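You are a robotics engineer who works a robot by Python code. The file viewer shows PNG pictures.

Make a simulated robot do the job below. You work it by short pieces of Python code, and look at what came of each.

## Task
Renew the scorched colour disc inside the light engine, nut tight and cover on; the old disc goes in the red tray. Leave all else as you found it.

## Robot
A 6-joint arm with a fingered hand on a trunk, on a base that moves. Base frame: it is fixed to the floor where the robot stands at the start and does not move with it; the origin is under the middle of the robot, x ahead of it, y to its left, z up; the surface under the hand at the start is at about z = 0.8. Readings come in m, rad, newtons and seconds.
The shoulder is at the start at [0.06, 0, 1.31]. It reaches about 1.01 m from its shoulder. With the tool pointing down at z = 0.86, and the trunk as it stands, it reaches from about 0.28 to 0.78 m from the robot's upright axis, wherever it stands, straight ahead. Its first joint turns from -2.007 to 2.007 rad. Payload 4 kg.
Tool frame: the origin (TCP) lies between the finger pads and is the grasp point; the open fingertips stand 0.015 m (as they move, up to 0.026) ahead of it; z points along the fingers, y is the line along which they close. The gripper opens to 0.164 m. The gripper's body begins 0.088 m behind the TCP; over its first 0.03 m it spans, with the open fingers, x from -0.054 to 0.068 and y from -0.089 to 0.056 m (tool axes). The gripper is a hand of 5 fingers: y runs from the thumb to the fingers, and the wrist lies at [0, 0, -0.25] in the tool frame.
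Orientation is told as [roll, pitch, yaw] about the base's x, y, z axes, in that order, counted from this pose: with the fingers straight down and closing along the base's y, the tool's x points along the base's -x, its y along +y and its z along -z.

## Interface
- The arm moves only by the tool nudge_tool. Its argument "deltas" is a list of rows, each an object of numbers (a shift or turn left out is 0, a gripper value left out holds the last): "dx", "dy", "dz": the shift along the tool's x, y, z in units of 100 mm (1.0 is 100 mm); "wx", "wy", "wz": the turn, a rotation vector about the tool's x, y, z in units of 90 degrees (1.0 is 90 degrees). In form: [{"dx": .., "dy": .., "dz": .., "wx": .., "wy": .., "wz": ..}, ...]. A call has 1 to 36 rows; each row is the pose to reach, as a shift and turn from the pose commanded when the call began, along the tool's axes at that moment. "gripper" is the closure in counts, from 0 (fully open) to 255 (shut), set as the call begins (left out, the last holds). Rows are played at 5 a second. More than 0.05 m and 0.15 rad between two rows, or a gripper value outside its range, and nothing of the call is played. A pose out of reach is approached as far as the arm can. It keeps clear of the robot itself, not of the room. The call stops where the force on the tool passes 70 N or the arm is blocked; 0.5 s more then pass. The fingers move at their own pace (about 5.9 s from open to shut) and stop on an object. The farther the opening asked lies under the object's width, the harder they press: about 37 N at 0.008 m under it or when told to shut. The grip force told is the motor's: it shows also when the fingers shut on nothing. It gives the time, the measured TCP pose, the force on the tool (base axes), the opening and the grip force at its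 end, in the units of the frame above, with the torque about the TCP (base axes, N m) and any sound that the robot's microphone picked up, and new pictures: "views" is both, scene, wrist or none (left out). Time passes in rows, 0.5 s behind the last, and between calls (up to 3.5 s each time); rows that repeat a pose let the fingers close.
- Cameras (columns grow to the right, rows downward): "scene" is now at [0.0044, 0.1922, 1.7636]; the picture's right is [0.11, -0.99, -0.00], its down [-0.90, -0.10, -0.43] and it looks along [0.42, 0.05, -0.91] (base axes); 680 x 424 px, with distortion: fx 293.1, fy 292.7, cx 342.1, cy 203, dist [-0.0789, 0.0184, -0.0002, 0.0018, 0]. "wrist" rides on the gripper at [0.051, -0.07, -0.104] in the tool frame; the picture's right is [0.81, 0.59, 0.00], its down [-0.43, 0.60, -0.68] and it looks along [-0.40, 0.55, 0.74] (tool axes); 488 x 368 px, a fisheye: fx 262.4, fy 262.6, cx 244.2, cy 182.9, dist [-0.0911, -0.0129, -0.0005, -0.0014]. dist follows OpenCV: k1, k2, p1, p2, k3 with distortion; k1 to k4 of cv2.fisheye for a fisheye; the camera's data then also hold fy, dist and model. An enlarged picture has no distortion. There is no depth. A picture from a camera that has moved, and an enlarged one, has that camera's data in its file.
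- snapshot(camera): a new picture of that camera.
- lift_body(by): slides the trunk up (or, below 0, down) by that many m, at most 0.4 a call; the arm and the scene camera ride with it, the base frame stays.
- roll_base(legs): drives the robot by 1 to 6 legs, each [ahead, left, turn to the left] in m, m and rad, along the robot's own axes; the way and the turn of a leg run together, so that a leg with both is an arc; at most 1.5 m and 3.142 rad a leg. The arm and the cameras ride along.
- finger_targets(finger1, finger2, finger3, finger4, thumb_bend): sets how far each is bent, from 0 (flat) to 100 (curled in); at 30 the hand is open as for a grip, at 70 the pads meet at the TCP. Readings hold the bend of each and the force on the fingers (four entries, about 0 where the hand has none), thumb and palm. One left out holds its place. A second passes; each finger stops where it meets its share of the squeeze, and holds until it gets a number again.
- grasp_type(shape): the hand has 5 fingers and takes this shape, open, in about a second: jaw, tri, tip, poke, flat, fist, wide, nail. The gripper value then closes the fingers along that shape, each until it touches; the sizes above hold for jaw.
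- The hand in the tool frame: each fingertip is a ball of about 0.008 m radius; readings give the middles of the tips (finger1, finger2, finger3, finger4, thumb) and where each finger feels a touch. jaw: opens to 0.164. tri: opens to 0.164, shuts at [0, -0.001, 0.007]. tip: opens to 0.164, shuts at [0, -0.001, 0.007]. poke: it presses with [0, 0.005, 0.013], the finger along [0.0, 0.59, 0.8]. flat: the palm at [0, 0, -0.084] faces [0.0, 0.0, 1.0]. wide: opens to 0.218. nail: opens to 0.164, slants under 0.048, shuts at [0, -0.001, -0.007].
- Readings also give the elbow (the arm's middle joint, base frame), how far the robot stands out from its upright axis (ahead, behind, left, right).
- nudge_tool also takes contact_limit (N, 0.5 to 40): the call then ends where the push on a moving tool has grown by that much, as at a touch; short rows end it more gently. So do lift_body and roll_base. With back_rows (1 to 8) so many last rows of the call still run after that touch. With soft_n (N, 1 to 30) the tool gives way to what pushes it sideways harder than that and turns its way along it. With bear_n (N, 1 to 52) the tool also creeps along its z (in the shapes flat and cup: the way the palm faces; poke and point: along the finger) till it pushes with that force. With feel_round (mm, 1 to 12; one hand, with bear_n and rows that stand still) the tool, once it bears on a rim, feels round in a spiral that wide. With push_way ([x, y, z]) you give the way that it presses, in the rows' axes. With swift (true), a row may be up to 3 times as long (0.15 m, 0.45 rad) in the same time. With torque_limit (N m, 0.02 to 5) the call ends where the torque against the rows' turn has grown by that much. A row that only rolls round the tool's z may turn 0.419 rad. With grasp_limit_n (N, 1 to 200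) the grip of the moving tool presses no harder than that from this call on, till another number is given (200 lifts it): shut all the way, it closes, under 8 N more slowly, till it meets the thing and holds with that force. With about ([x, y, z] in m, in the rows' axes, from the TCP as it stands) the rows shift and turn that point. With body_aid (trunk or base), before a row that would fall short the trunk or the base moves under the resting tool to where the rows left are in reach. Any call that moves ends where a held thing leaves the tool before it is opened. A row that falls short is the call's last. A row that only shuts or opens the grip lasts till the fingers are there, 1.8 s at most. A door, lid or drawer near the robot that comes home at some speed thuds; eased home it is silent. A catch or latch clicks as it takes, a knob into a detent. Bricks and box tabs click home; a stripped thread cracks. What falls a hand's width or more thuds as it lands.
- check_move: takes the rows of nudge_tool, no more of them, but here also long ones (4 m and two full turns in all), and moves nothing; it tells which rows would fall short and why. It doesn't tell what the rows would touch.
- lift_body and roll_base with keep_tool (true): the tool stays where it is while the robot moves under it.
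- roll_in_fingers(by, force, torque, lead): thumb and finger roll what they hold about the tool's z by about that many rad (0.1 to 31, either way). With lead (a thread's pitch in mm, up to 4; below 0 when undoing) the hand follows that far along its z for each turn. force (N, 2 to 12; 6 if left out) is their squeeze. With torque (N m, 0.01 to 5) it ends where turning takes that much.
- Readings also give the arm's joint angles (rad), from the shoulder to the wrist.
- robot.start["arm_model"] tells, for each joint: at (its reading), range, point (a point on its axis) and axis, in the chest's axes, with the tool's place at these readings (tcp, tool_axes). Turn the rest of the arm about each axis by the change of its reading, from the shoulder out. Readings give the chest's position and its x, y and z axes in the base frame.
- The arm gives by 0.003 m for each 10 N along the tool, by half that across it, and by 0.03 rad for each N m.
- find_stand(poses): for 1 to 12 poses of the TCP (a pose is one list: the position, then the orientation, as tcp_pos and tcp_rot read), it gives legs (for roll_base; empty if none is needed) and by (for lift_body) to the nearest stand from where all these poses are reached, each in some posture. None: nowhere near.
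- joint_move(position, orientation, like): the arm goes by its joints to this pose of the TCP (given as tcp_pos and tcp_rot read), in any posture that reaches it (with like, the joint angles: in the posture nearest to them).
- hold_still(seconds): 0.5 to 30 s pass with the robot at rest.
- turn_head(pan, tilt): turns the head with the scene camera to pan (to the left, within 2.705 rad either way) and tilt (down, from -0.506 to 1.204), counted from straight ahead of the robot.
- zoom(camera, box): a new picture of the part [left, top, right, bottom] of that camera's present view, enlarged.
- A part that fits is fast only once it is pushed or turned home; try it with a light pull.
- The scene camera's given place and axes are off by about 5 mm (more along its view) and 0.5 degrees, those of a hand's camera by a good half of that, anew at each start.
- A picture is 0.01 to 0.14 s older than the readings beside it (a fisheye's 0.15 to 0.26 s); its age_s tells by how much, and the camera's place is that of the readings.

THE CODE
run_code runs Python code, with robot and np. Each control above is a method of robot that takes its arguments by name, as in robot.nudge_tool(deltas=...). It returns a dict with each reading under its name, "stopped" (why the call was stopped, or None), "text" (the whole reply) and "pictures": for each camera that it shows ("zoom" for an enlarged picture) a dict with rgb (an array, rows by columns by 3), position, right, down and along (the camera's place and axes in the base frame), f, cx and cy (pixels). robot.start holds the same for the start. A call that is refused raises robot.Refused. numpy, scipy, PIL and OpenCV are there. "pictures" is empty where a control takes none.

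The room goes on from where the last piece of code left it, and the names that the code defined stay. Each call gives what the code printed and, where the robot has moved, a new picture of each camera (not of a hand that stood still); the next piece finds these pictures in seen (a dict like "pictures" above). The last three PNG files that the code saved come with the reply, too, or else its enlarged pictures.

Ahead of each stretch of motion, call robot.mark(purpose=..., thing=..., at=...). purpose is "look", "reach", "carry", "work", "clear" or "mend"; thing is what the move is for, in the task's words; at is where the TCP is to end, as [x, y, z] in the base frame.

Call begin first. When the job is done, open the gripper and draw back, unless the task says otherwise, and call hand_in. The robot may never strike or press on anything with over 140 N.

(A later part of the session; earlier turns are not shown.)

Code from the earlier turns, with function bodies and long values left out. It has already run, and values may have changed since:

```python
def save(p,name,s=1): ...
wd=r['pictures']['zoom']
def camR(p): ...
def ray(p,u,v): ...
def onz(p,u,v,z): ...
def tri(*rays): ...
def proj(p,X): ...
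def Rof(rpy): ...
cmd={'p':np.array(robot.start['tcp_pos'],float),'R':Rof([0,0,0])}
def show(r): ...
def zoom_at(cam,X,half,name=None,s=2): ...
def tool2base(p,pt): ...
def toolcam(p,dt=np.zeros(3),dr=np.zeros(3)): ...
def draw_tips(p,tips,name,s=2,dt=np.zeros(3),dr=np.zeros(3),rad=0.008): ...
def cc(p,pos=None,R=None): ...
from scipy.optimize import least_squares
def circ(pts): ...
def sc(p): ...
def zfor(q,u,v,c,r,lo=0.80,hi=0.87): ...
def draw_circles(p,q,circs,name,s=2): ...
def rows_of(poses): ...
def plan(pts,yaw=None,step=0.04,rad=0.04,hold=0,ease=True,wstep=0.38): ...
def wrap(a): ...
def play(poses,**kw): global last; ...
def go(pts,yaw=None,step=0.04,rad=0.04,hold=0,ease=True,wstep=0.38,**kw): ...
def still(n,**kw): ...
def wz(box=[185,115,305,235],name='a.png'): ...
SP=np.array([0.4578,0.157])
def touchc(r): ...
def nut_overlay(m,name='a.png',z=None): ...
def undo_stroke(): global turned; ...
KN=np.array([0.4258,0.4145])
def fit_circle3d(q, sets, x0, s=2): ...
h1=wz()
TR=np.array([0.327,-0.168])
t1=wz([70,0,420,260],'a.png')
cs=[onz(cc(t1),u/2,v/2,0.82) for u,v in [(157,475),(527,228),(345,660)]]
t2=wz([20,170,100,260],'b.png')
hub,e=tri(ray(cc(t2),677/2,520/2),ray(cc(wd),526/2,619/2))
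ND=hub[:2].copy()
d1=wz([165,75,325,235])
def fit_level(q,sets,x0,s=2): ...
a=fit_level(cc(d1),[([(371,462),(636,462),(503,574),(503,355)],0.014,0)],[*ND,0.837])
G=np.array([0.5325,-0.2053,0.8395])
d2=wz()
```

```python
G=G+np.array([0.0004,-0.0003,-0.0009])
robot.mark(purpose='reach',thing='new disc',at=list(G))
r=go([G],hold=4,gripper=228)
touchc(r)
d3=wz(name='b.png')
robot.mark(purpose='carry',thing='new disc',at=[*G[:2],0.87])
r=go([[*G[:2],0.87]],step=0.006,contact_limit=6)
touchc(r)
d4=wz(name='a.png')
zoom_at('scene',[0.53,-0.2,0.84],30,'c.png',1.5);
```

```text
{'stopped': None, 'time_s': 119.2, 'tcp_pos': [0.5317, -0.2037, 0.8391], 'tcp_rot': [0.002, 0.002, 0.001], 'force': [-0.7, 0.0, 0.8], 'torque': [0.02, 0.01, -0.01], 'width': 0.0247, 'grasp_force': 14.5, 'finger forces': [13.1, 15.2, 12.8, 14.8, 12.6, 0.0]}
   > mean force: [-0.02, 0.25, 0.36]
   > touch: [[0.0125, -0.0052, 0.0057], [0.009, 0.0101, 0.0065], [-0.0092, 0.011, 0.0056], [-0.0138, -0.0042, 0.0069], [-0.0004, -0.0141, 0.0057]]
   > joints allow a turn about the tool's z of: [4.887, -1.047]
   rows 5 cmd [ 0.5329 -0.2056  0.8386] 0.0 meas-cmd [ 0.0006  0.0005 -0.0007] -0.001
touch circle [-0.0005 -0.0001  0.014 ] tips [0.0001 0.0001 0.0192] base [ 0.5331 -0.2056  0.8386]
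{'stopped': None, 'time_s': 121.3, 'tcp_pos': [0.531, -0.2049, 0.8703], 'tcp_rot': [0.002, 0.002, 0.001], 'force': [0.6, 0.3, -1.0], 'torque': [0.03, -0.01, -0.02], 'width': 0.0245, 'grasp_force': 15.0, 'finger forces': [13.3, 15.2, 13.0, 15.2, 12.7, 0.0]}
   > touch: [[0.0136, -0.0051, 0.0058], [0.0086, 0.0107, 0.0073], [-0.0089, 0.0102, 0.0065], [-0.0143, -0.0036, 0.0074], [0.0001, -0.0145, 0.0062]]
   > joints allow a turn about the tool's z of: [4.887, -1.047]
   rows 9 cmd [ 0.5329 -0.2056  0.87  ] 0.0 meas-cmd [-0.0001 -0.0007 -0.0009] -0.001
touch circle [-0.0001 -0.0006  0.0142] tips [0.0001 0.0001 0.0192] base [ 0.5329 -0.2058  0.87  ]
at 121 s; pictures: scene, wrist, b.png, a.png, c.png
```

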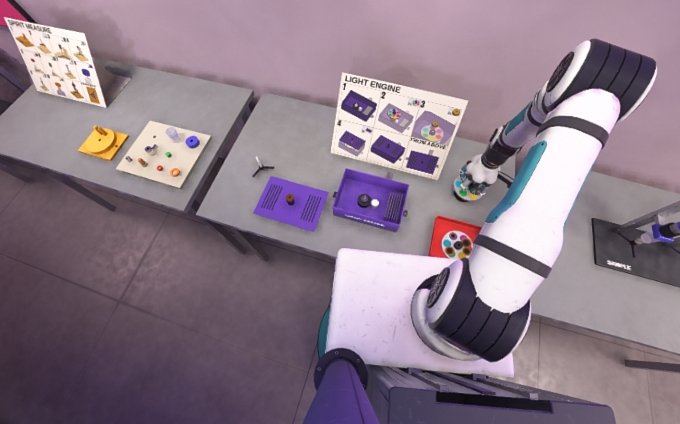

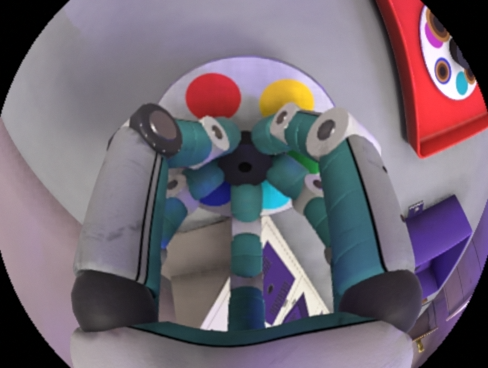

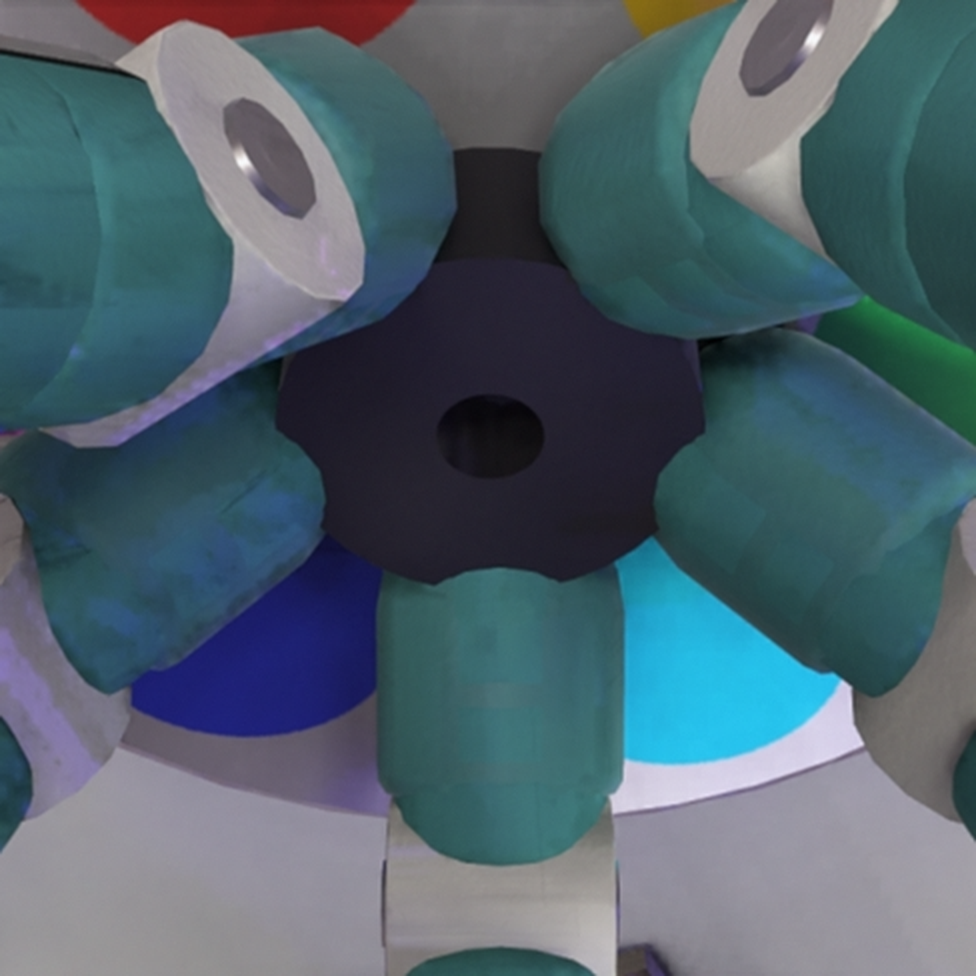

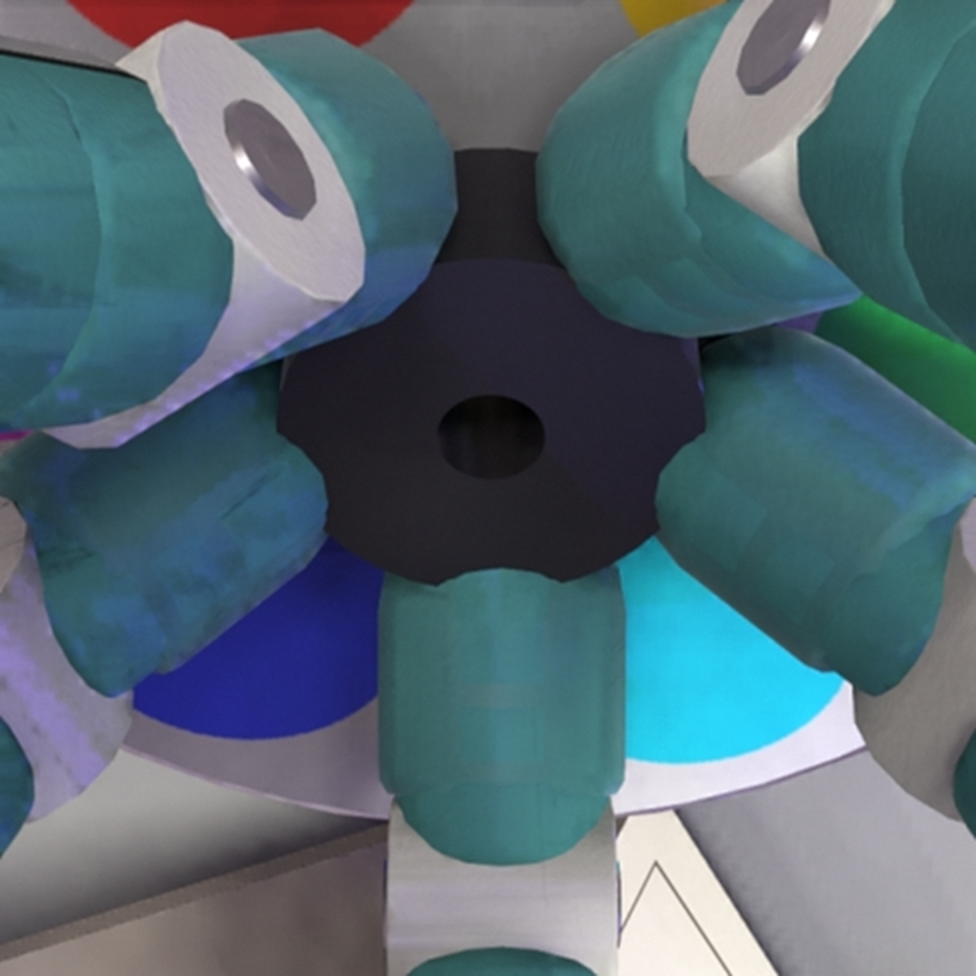

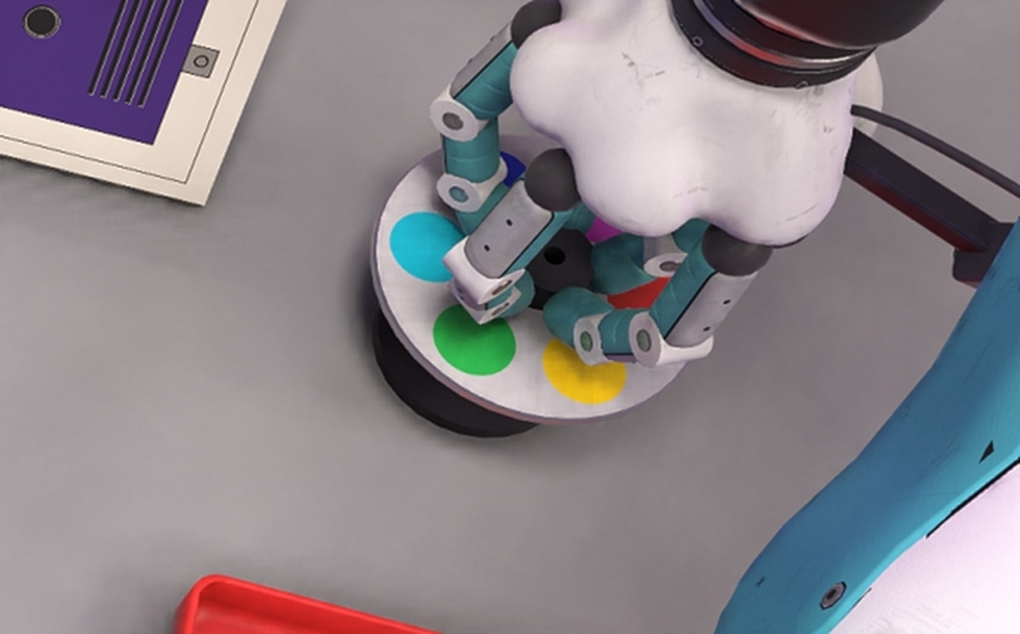

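```python
I=np.array([0.4573,0.1569])
robot.mark(purpose='carry',thing='new disc',at=[*I,0.883])
r=go([[0.525,-0.195,0.925],[0.48,-0.10,0.93],[*I,0.93],[*I,0.883]],step=0.035,rad=0.03)
touchc(r)
d5=wz(name='a.png')
d6=zoom_at('scene',[0.46,0.16,0.86],30,'c.png',1.5)
d7=wz([60,0,400,290],'b.png')
```

```text
{'stopped': None, 'time_s': 125.7, 'tcp_pos': [0.4561, 0.1583, 0.8845], 'tcp_rot': [0.001, 0.0, 0.001], 'force': [-0.4, -0.2, 0.1], 'torque': [0.02, -0.04, 0.02], 'width': 0.0245, 'grasp_force': 15.0, 'finger forces': [13.3, 14.6, 13.2, 15.3, 12.8, 0.0]}
   > touch: [[0.0132, -0.0057, 0.0056], [0.0089, 0.0107, 0.0069], [-0.0086, 0.0109, 0.0065], [-0.0136, -0.0044, 0.0058], [0.0008, -0.0142, 0.0063]]
   > joints allow a turn about the tool's z of: [4.189, -1.745]
   rows 16 cmd [0.4573 0.1569 0.883 ] 0.0 meas-cmd [ 0.0006 -0.      0.0003] -0.001
touch circle [ 0.     -0.0002  0.0141] tips [ 0.0003 -0.0002  0.019 ] base [0.4571 0.1567 0.883 ]
at 126 s; pictures: scene, wrist, a.png, c.png, b.png
```

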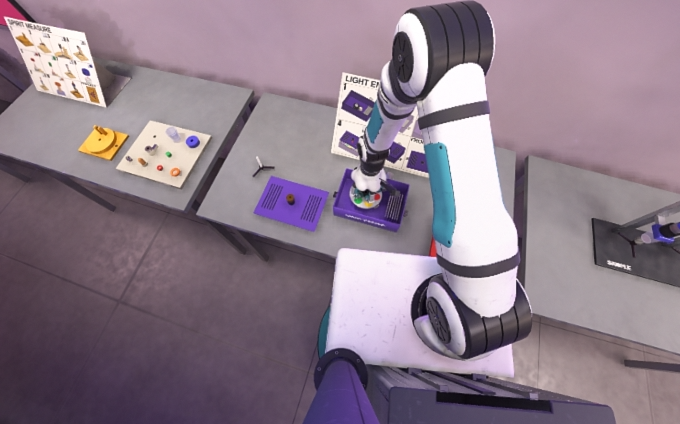

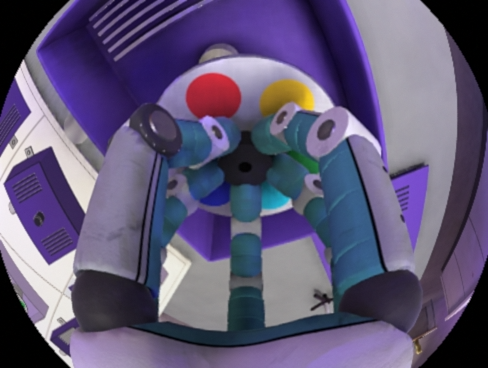

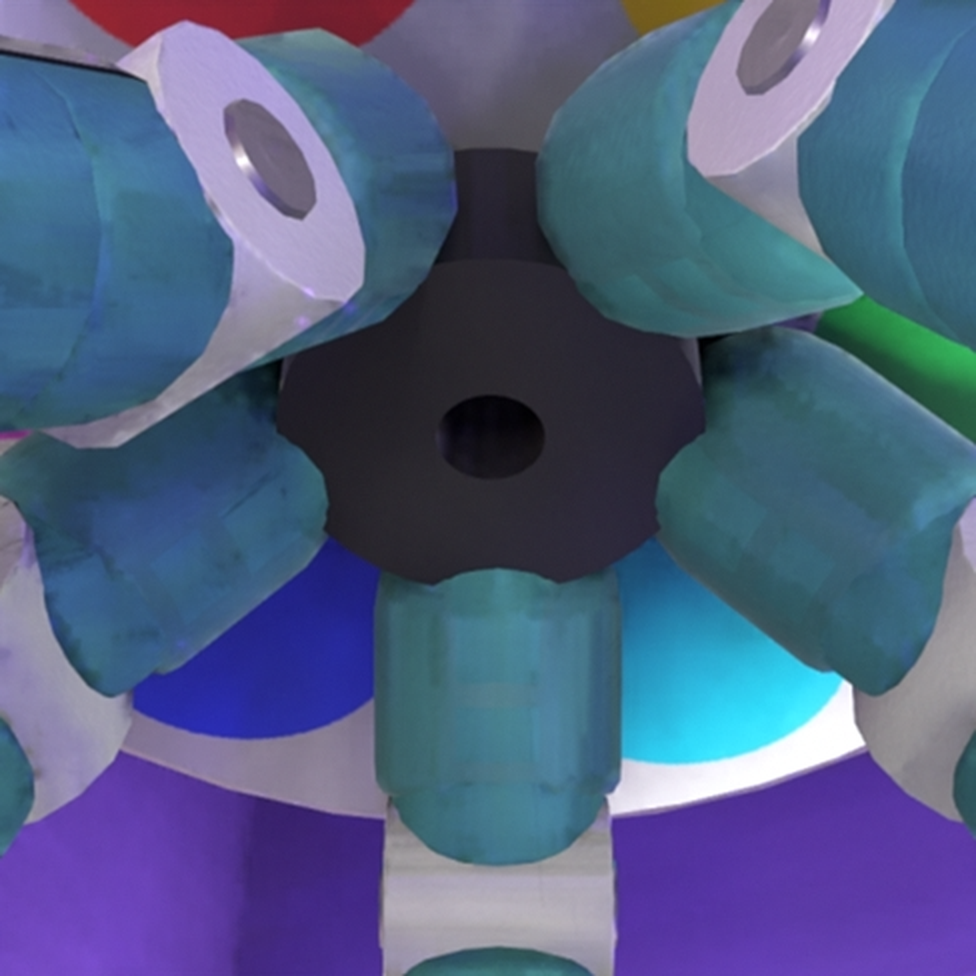

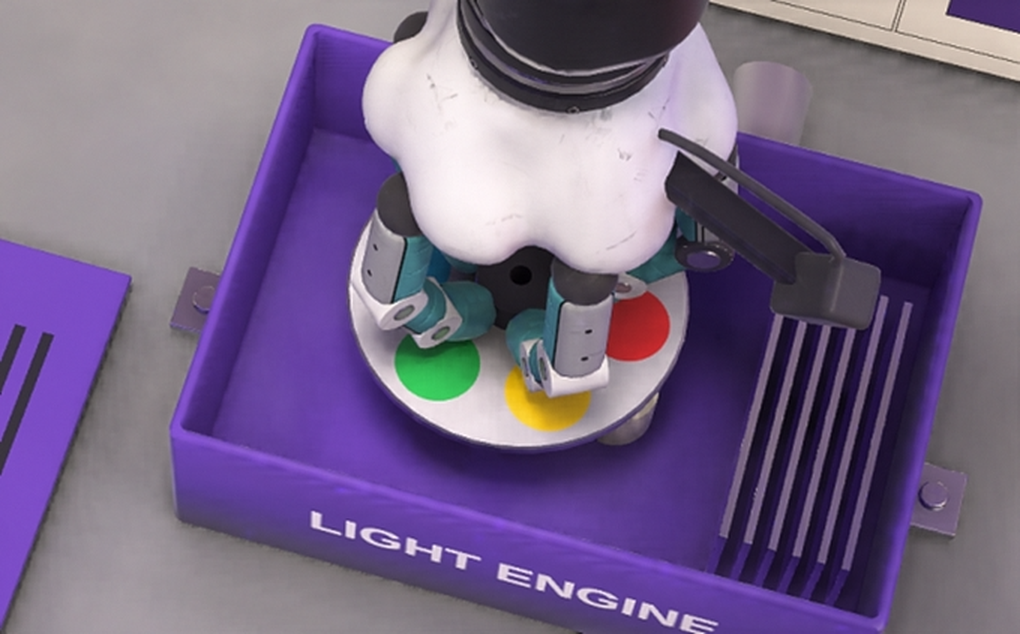

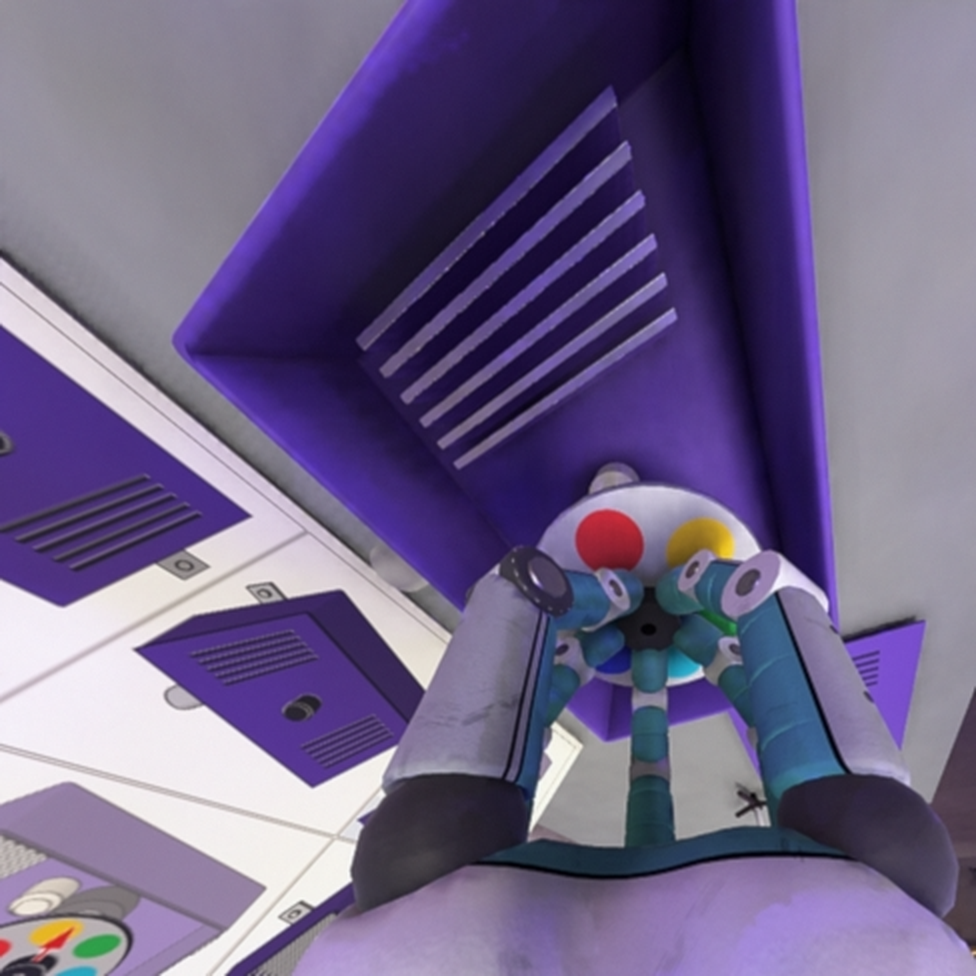

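```python
I=np.array([0.457,0.1571])
robot.mark(purpose='carry',thing='new disc',at=[*I,0.848])
r=go([[*I,0.879],[*I,0.843]],step=0.002,rad=0.002,ease=False,contact_limit=4)
touchc(r)
d5=wz(name='a.png')
d6=zoom_at('scene',[0.46,0.16,0.86],30,'c.png',1.5)
```

```text
{'stopped': "stopped in row 20: the force on the tool changed by as much as was asked; the commanded pose now lies on the row's line, as far along as the tool got", 'time_s': 130.3, 'tcp_pos': [0.4571, 0.1585, 0.8506], 'tcp_rot': [0.002, 0.002, 0.001], 'force': [0.7, 0.0, 1.0], 'torque': [0.0, 0.04, 0.01], 'width': 0.0245, 'grasp_force': 15.4, 'finger forces': [13.2, 15.6, 13.9, 15.0, 14.1, 0.1]}
   > touch: [[0.012, -0.0051, 0.006], [0.0079, 0.0107, 0.007], [-0.0088, 0.0107, 0.0056], [-0.0131, -0.0047, 0.0063], [0.0003, -0.0137, 0.0061]]
   > joints allow a turn about the tool's z of: [4.189, -1.745]
   > stopped in row 20: the force on the tool changed by as much as was asked; the commanded pose now lies on the row's line, as far along as the tool got
   rows 21 cmd [0.457  0.1571 0.8494] 0.0 meas-cmd [0.0019 0.     0.    ] -0.001
touch circle [-0.0005 -0.      0.0136] tips [0.0001 0.0005 0.019 ] base [0.4572 0.1573 0.8494]
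at 130 s; pictures: scene, wrist, a.png, c.png
```

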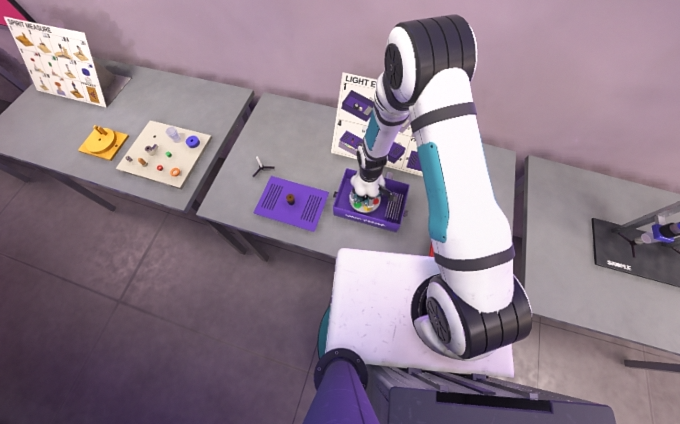

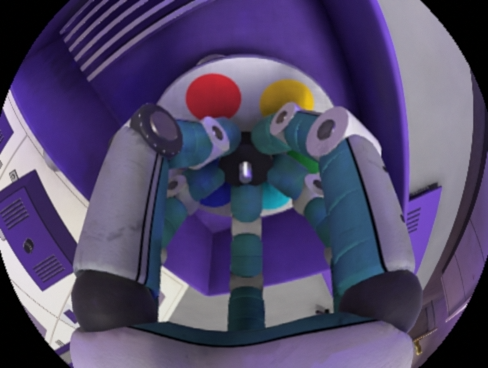

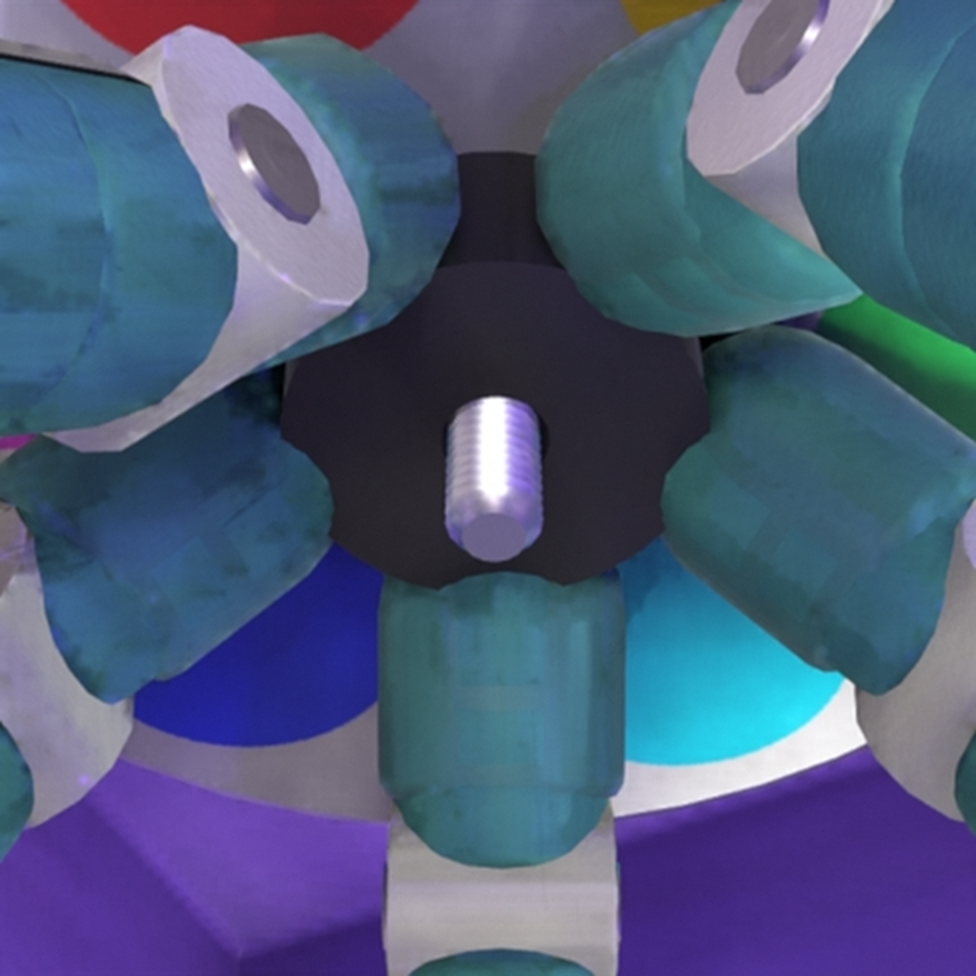

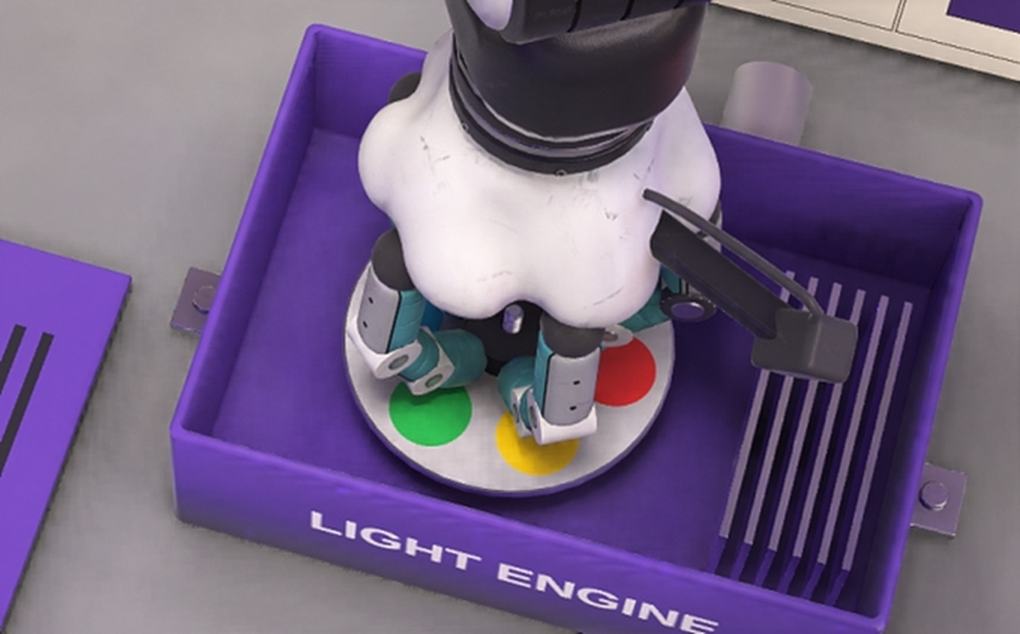

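```python
cmd['p'][2]=0.849
robot.mark(purpose='clear',thing='new disc',at=[*I,0.851])
p=cmd['p'].copy()
r=play([(p,0.0),(p+[0,0,0.002],0.0)],gripper=196)
d8=wz(name='b.png')
robot.mark(purpose='reach',thing='nut',at=[*KN,0.856])
r=go([[*I,0.925],[*KN,0.925],[*KN,0.856]],yaw=1.65,step=0.035,rad=0.035,wstep=0.149,gripper=184)
g1=wz()
draw_circles(g1,cc(g1),[([*KN,0.851],0.0035),([*KN,0.851],0.014),([*KN,0.84],0.014)],'a.png')
```

```text
{'stopped': None, 'time_s': 132.0, 'tcp_pos': [0.4558, 0.1586, 0.8521], 'tcp_rot': [0.001, 0.0, 0.001], 'force': [-0.5, 0.3, 0.4], 'torque': [-0.01, -0.01, -0.01], 'width': 0.038, 'grasp_force': 0.1, 'finger forces': [0.1, 0.1, 0.0, 0.1, 0.0, 0.1]}
   > joints allow a turn about the tool's z of: [4.189, -1.745]
   rows 2 cmd [0.457  0.1571 0.851 ] 0.0 meas-cmd [ 0.0006  0.0001 -0.0001] -0.001
{'stopped': None, 'time_s': 135.5, 'tcp_pos': [0.423, 0.4145, 0.8572], 'tcp_rot': [0.005, 0.004, 1.65], 'force': [-0.3, -0.1, -0.3], 'torque': [0.02, 0.01, -0.03], 'width': 0.046, 'grasp_force': 0.2, 'finger forces': [0.0, 0.0, 0.1, 0.0, 0.0, 0.0]}
   > joints allow a turn about the tool's z of: [5.411, -0.524]
   rows 15 cmd [0.4258 0.4145 0.856 ] 1.65 meas-cmd [-0.001  -0.0014  0.    ] -0.002
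at 136 s; pictures: scene, wrist, b.png, a.png
```

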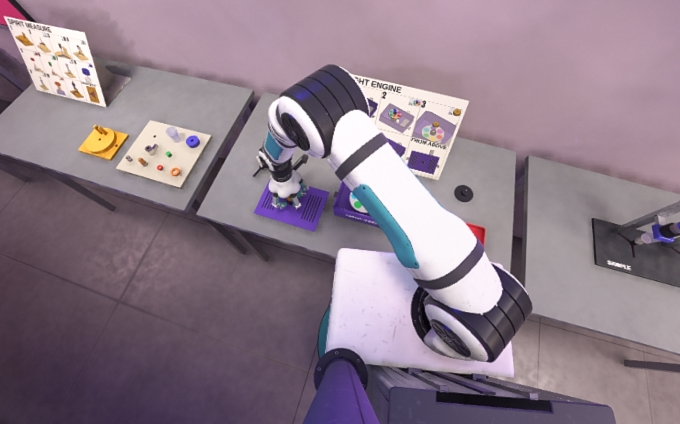

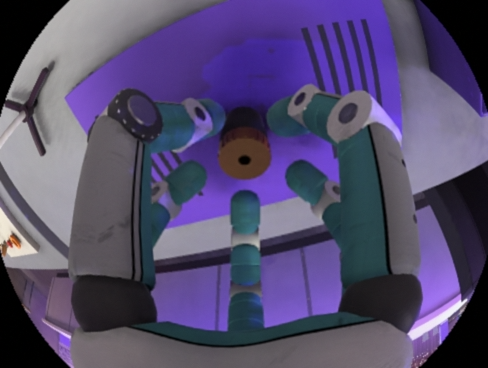

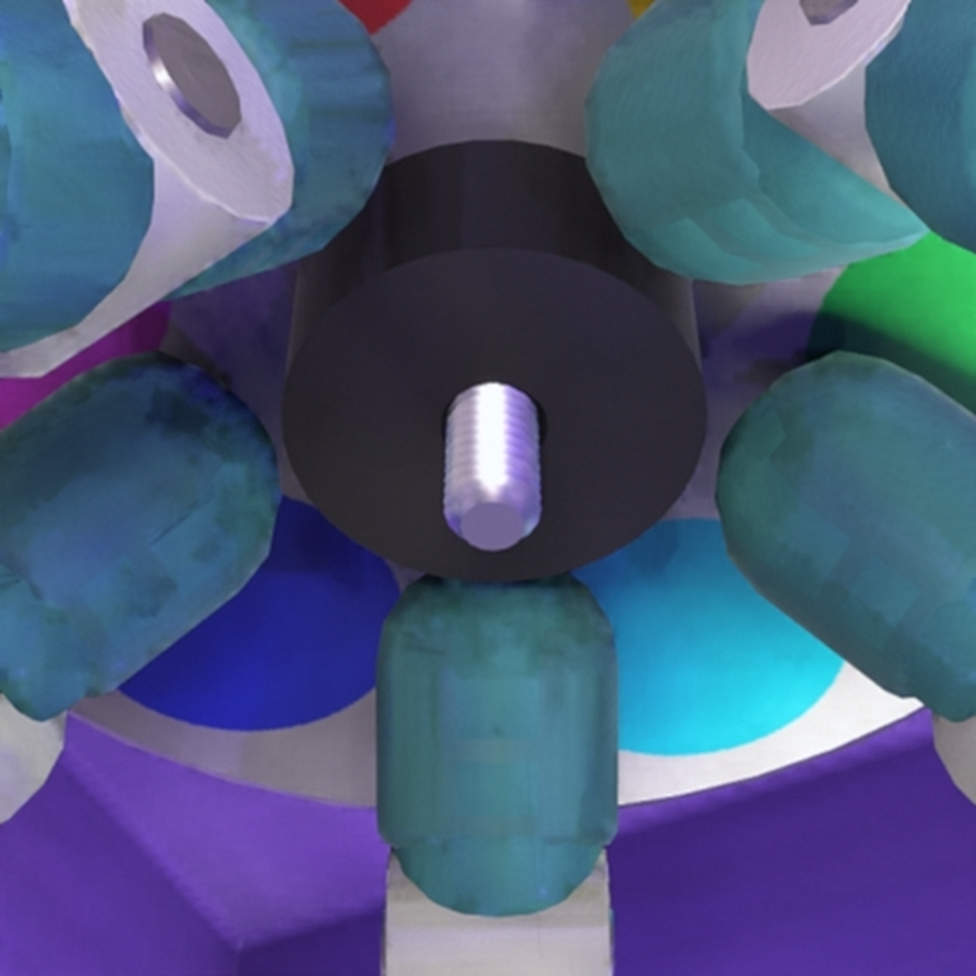

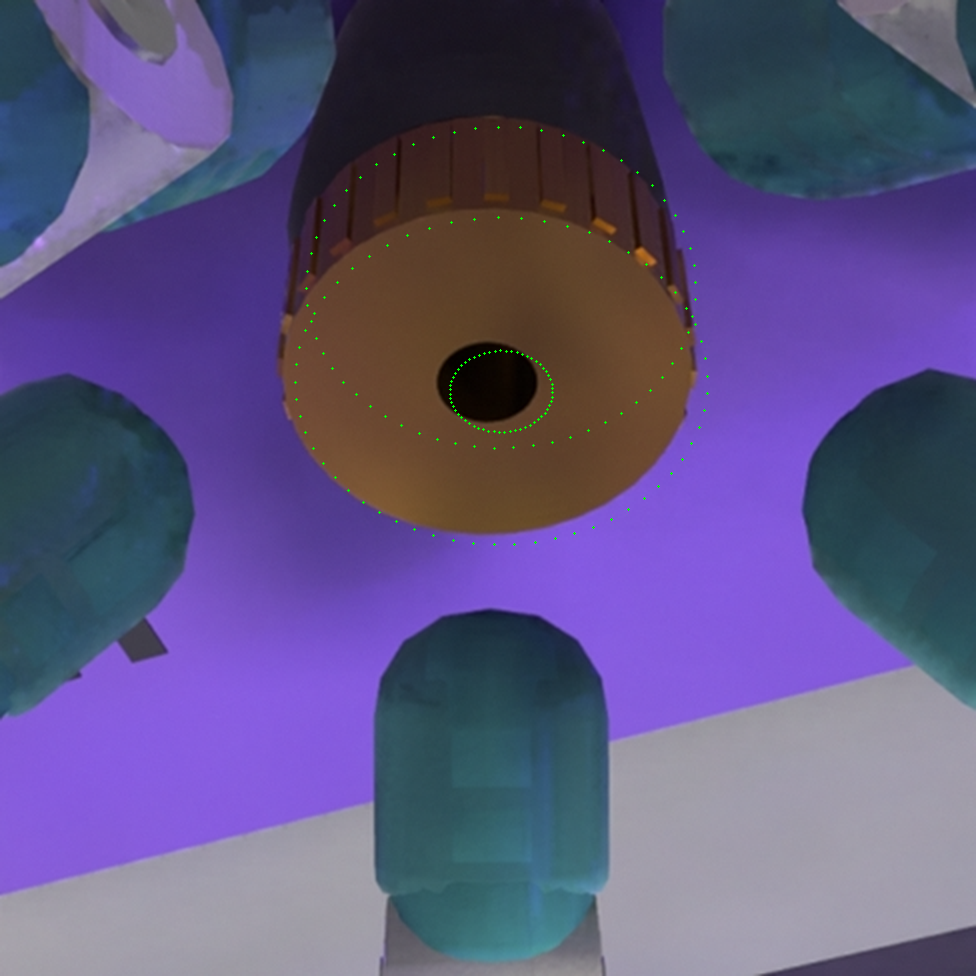

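```python
c=onz(cc(g1),489/2,382/2,0.851); print(c, fit_level(cc(g1),[([(283,370),(692,370),(487,535),(487,208)],0.014,0)],[*KN,0.85]))
G=np.array([c[0],c[1],0.8505])
robot.mark(purpose='reach',thing='nut',at=list(G))
r=go([G],step=0.003,gripper=198)
g2=wz(name='b.png'); 
r=still(3,gripper=230)
touchc(r)
g3=wz(name='a.png')
```

```text
[0.4269 0.4148 0.851 ] (array([0.4263, 0.4153, 0.8499]), array([-0.03, -0.03,  0.03,  0.03]))
{'stopped': None, 'time_s': 136.4, 'tcp_pos': [0.425, 0.4162, 0.8502], 'tcp_rot': [0.005, 0.002, 1.648], 'force': [0.6, -0.3, 0.3], 'torque': [0.01, -0.03, 0.01], 'width': 0.0383, 'grasp_force': 0.1, 'finger forces': [0.0, 0.0, 0.1, 0.0, 0.0, 0.1]}
   > joints allow a turn about the tool's z of: [5.411, -0.524]
   rows 2 cmd [0.4269 0.4148 0.8505] 1.65 meas-cmd [-0.0001  0.     -0.0015] -0.004
{'stopped': None, 'time_s': 137.9, 'tcp_pos': [0.4249, 0.416, 0.8499], 'tcp_rot': [0.005, 0.002, 1.648], 'force': [-0.6, -0.4, 0.1], 'torque': [0.0, -0.02, 0.01], 'width': 0.0259, 'grasp_force': 14.7, 'finger forces': [9.8, 14.6, 9.7, 12.8, 12.3, 0.1]}
   > mean force: [0.08, 0.01, 0.27]
   > touch: [[0.0124, -0.0041, 0.0035], [0.0085, 0.0113, 0.0057], [-0.0085, 0.0115, 0.004], [-0.0123, -0.0026, 0.005], [0.0003, -0.0113, 0.005]]
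   > joints allow a turn about the tool's z of: [5.411, -0.524]
   rows 3 cmd [0.4269 0.4148 0.8505] 1.65 meas-cmd [-0.0002 -0.0002 -0.0018] -0.004
touch circle [0.0002 0.0015 0.0131] tips [0.001  0.0011 0.0183] base [0.4257 0.4141 0.8505]
at 138 s; pictures: scene, wrist, b.png, a.png
```

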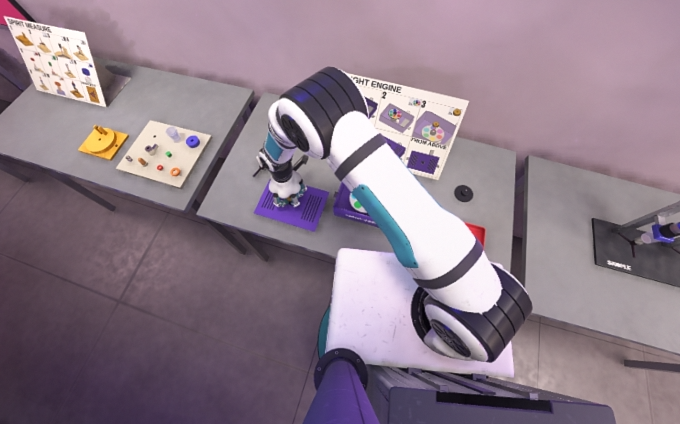

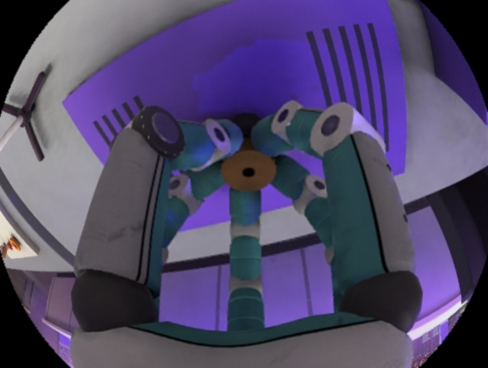

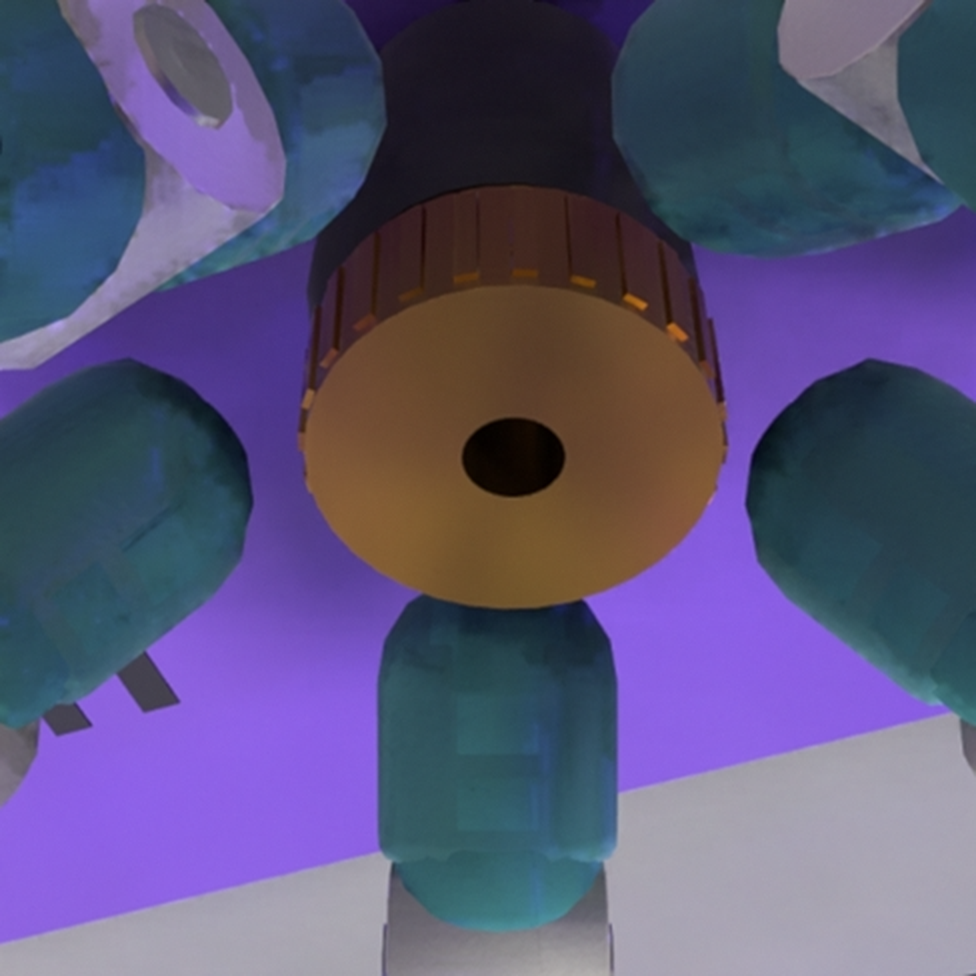

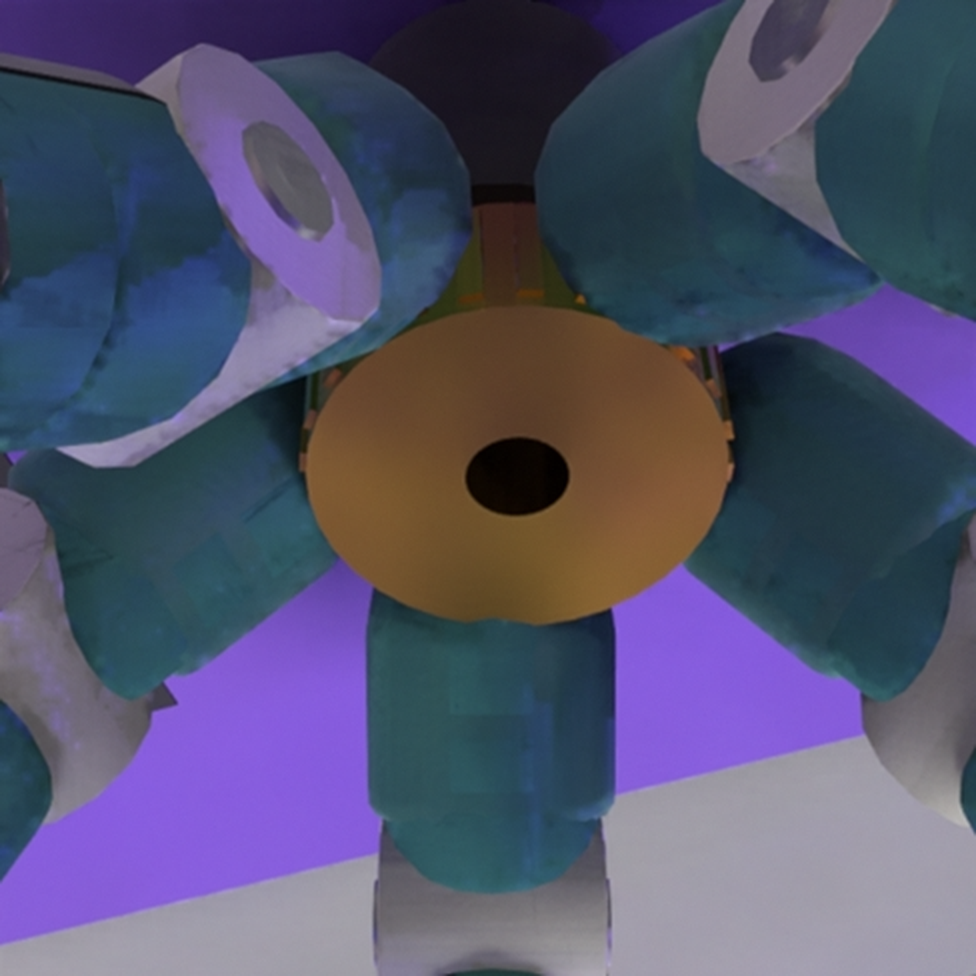

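```python
SP=np.array([0.4577,0.1567])
J=SP+np.array([0.0012,0.0007])
robot.mark(purpose='carry',thing='nut',at=[*J,0.886])
p=cmd['p'].copy()
r=go([[*p[:2],0.925],[*J,0.925],[*J,0.886]],step=0.035,rad=0.035)
touchc(r)
g4=wz(name='a.png')
g5=zoom_at('scene',[0.46,0.16,0.87],25,'c.png',1.5)
```

```text
{'stopped': None, 'time_s': 141.1, 'tcp_pos': [0.4579, 0.1576, 0.8874], 'tcp_rot': [0.005, 0.002, 1.648], 'force': [0.2, -1.1, -1.6], 'torque': [-0.01, -0.01, 0.01], 'width': 0.0257, 'grasp_force': 15.3, 'finger forces': [10.3, 14.7, 9.7, 12.0, 11.6, 0.0]}
   > touch: [[0.0129, -0.0035, 0.0037], [0.0093, 0.0114, 0.0062], [-0.0082, 0.0119, 0.0045], [-0.0119, -0.0033, 0.0049], [0.001, -0.0117, 0.0058]]
   > joints allow a turn about the tool's z of: [5.76, -0.175]
   rows 14 cmd [0.4589 0.1574 0.886 ] 1.65 meas-cmd [ 0.0008 -0.0012  0.0002] -0.004
touch circle [0.0004 0.0016 0.0133] tips [0.0008 0.0006 0.0185] base [0.4579 0.1567 0.886 ]
at 141 s; pictures: scene, wrist, a.png, c.png
```

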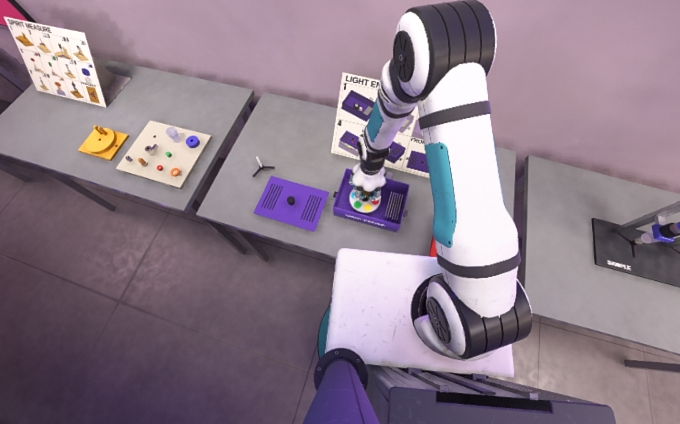

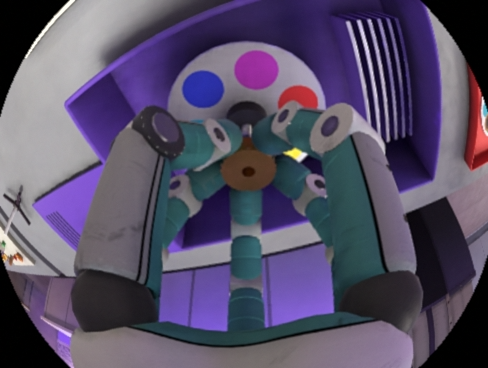

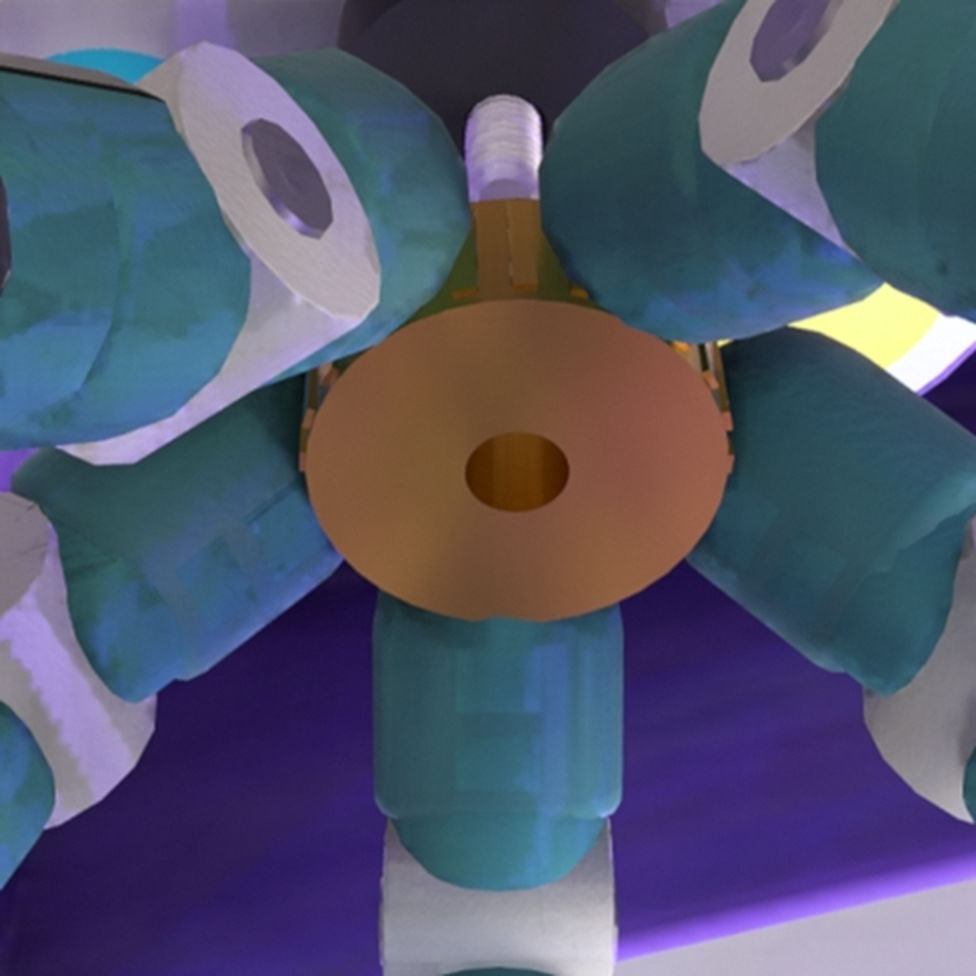

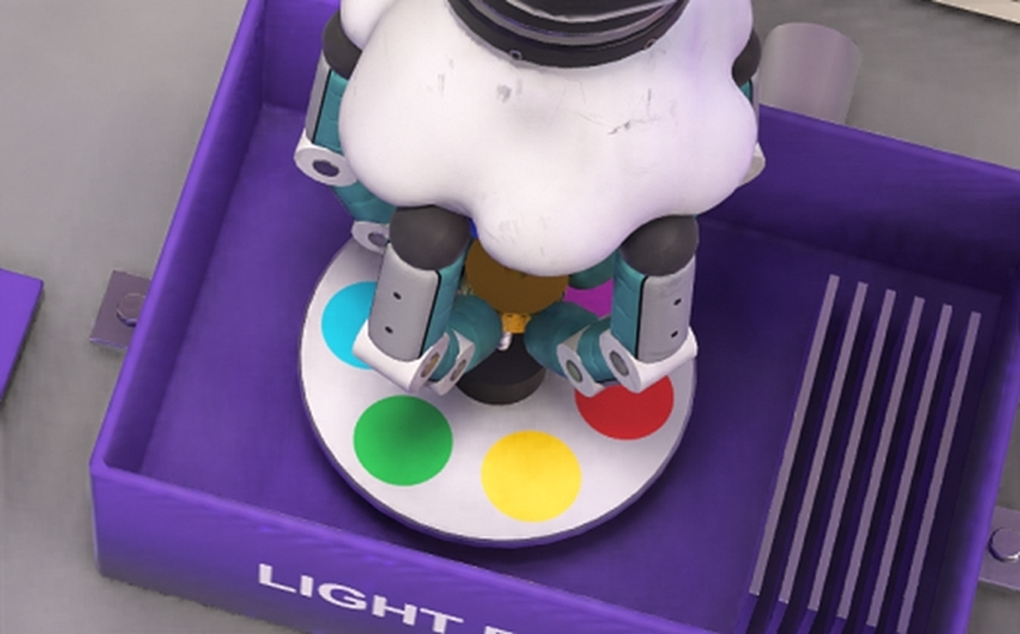

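```python
g6=wz([185,85,305,205],'a.png')
pts=[(306,465),(729,465),(517,300),(560,617),(465,616),(345,559),(688,556),(400,328),(620,320)]
hole=[(465,472),(569,472),(517,432),(517,512)]
f=fit_circle3d(cc(g4),[(pts,0.0139,0),(hole,0.00342,0)],[*J,0.887,0,0]); print(f)
print(fit_level(cc(g4),[(pts,0.0139,0),([(505,198)],0.0139,0.011)],[*J,0.887]))
print('ref level',fit_circle3d(cc(g2),[([(305,450),(722,450),(513,285),(513,609)],0.0139,0),([(462,457),(565,457),(513,418),(513,497)],0.00342,0)],[*KN,0.85,0,0]))
print('spindle top', [onz(cc(g4),505/2,200/2,z) for z in (0.857,0.858,0.859)])
g7=wz([150,25,340,215],None)
draw_circles(g7,cc(g7),[([*SP,0.858],0.002),([*SP,0.8475],0.0035),([*SP,0.8475],0.014),([*SP,0.835],0.014),([*SP,0.835],0.055)],'b.png')
draw_circles(g6,cc(g6),[([*SP,0.858],0.002),([*SP,0.8475],0.0035),([*SP,0.8475],0.014),([*SP,0.835],0.014)],'a.png')
```

```text
(array([ 0.4578,  0.1569,  0.8886, -0.0191,  0.0036]), array([-0.09, -0.04,  0.04, -0.05, -0.08,  0.13,  0.08,  0.02, -0.03,
       -0.01, -0.01,  0.05,  0.09]))
(array([0.4573, 0.1572, 0.8879]), array([-0.02,  0.06, -0.12, -0.15, -0.14,  0.2 ,  0.09, -0.12, -0.1 ,
        0.19]))
ref level (array([ 0.4251,  0.4149,  0.8505,  0.0017, -0.0142]), array([-0.  , -0.  ,  0.  ,  0.  ,  0.02,  0.02, -0.02, -0.01]))
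spindle top [array([0.4586, 0.1572, 0.857 ]), array([0.4592, 0.1568, 0.858 ]), array([0.4597, 0.1565, 0.859 ])]
at 141 s; pictures: b.png, a.png
```

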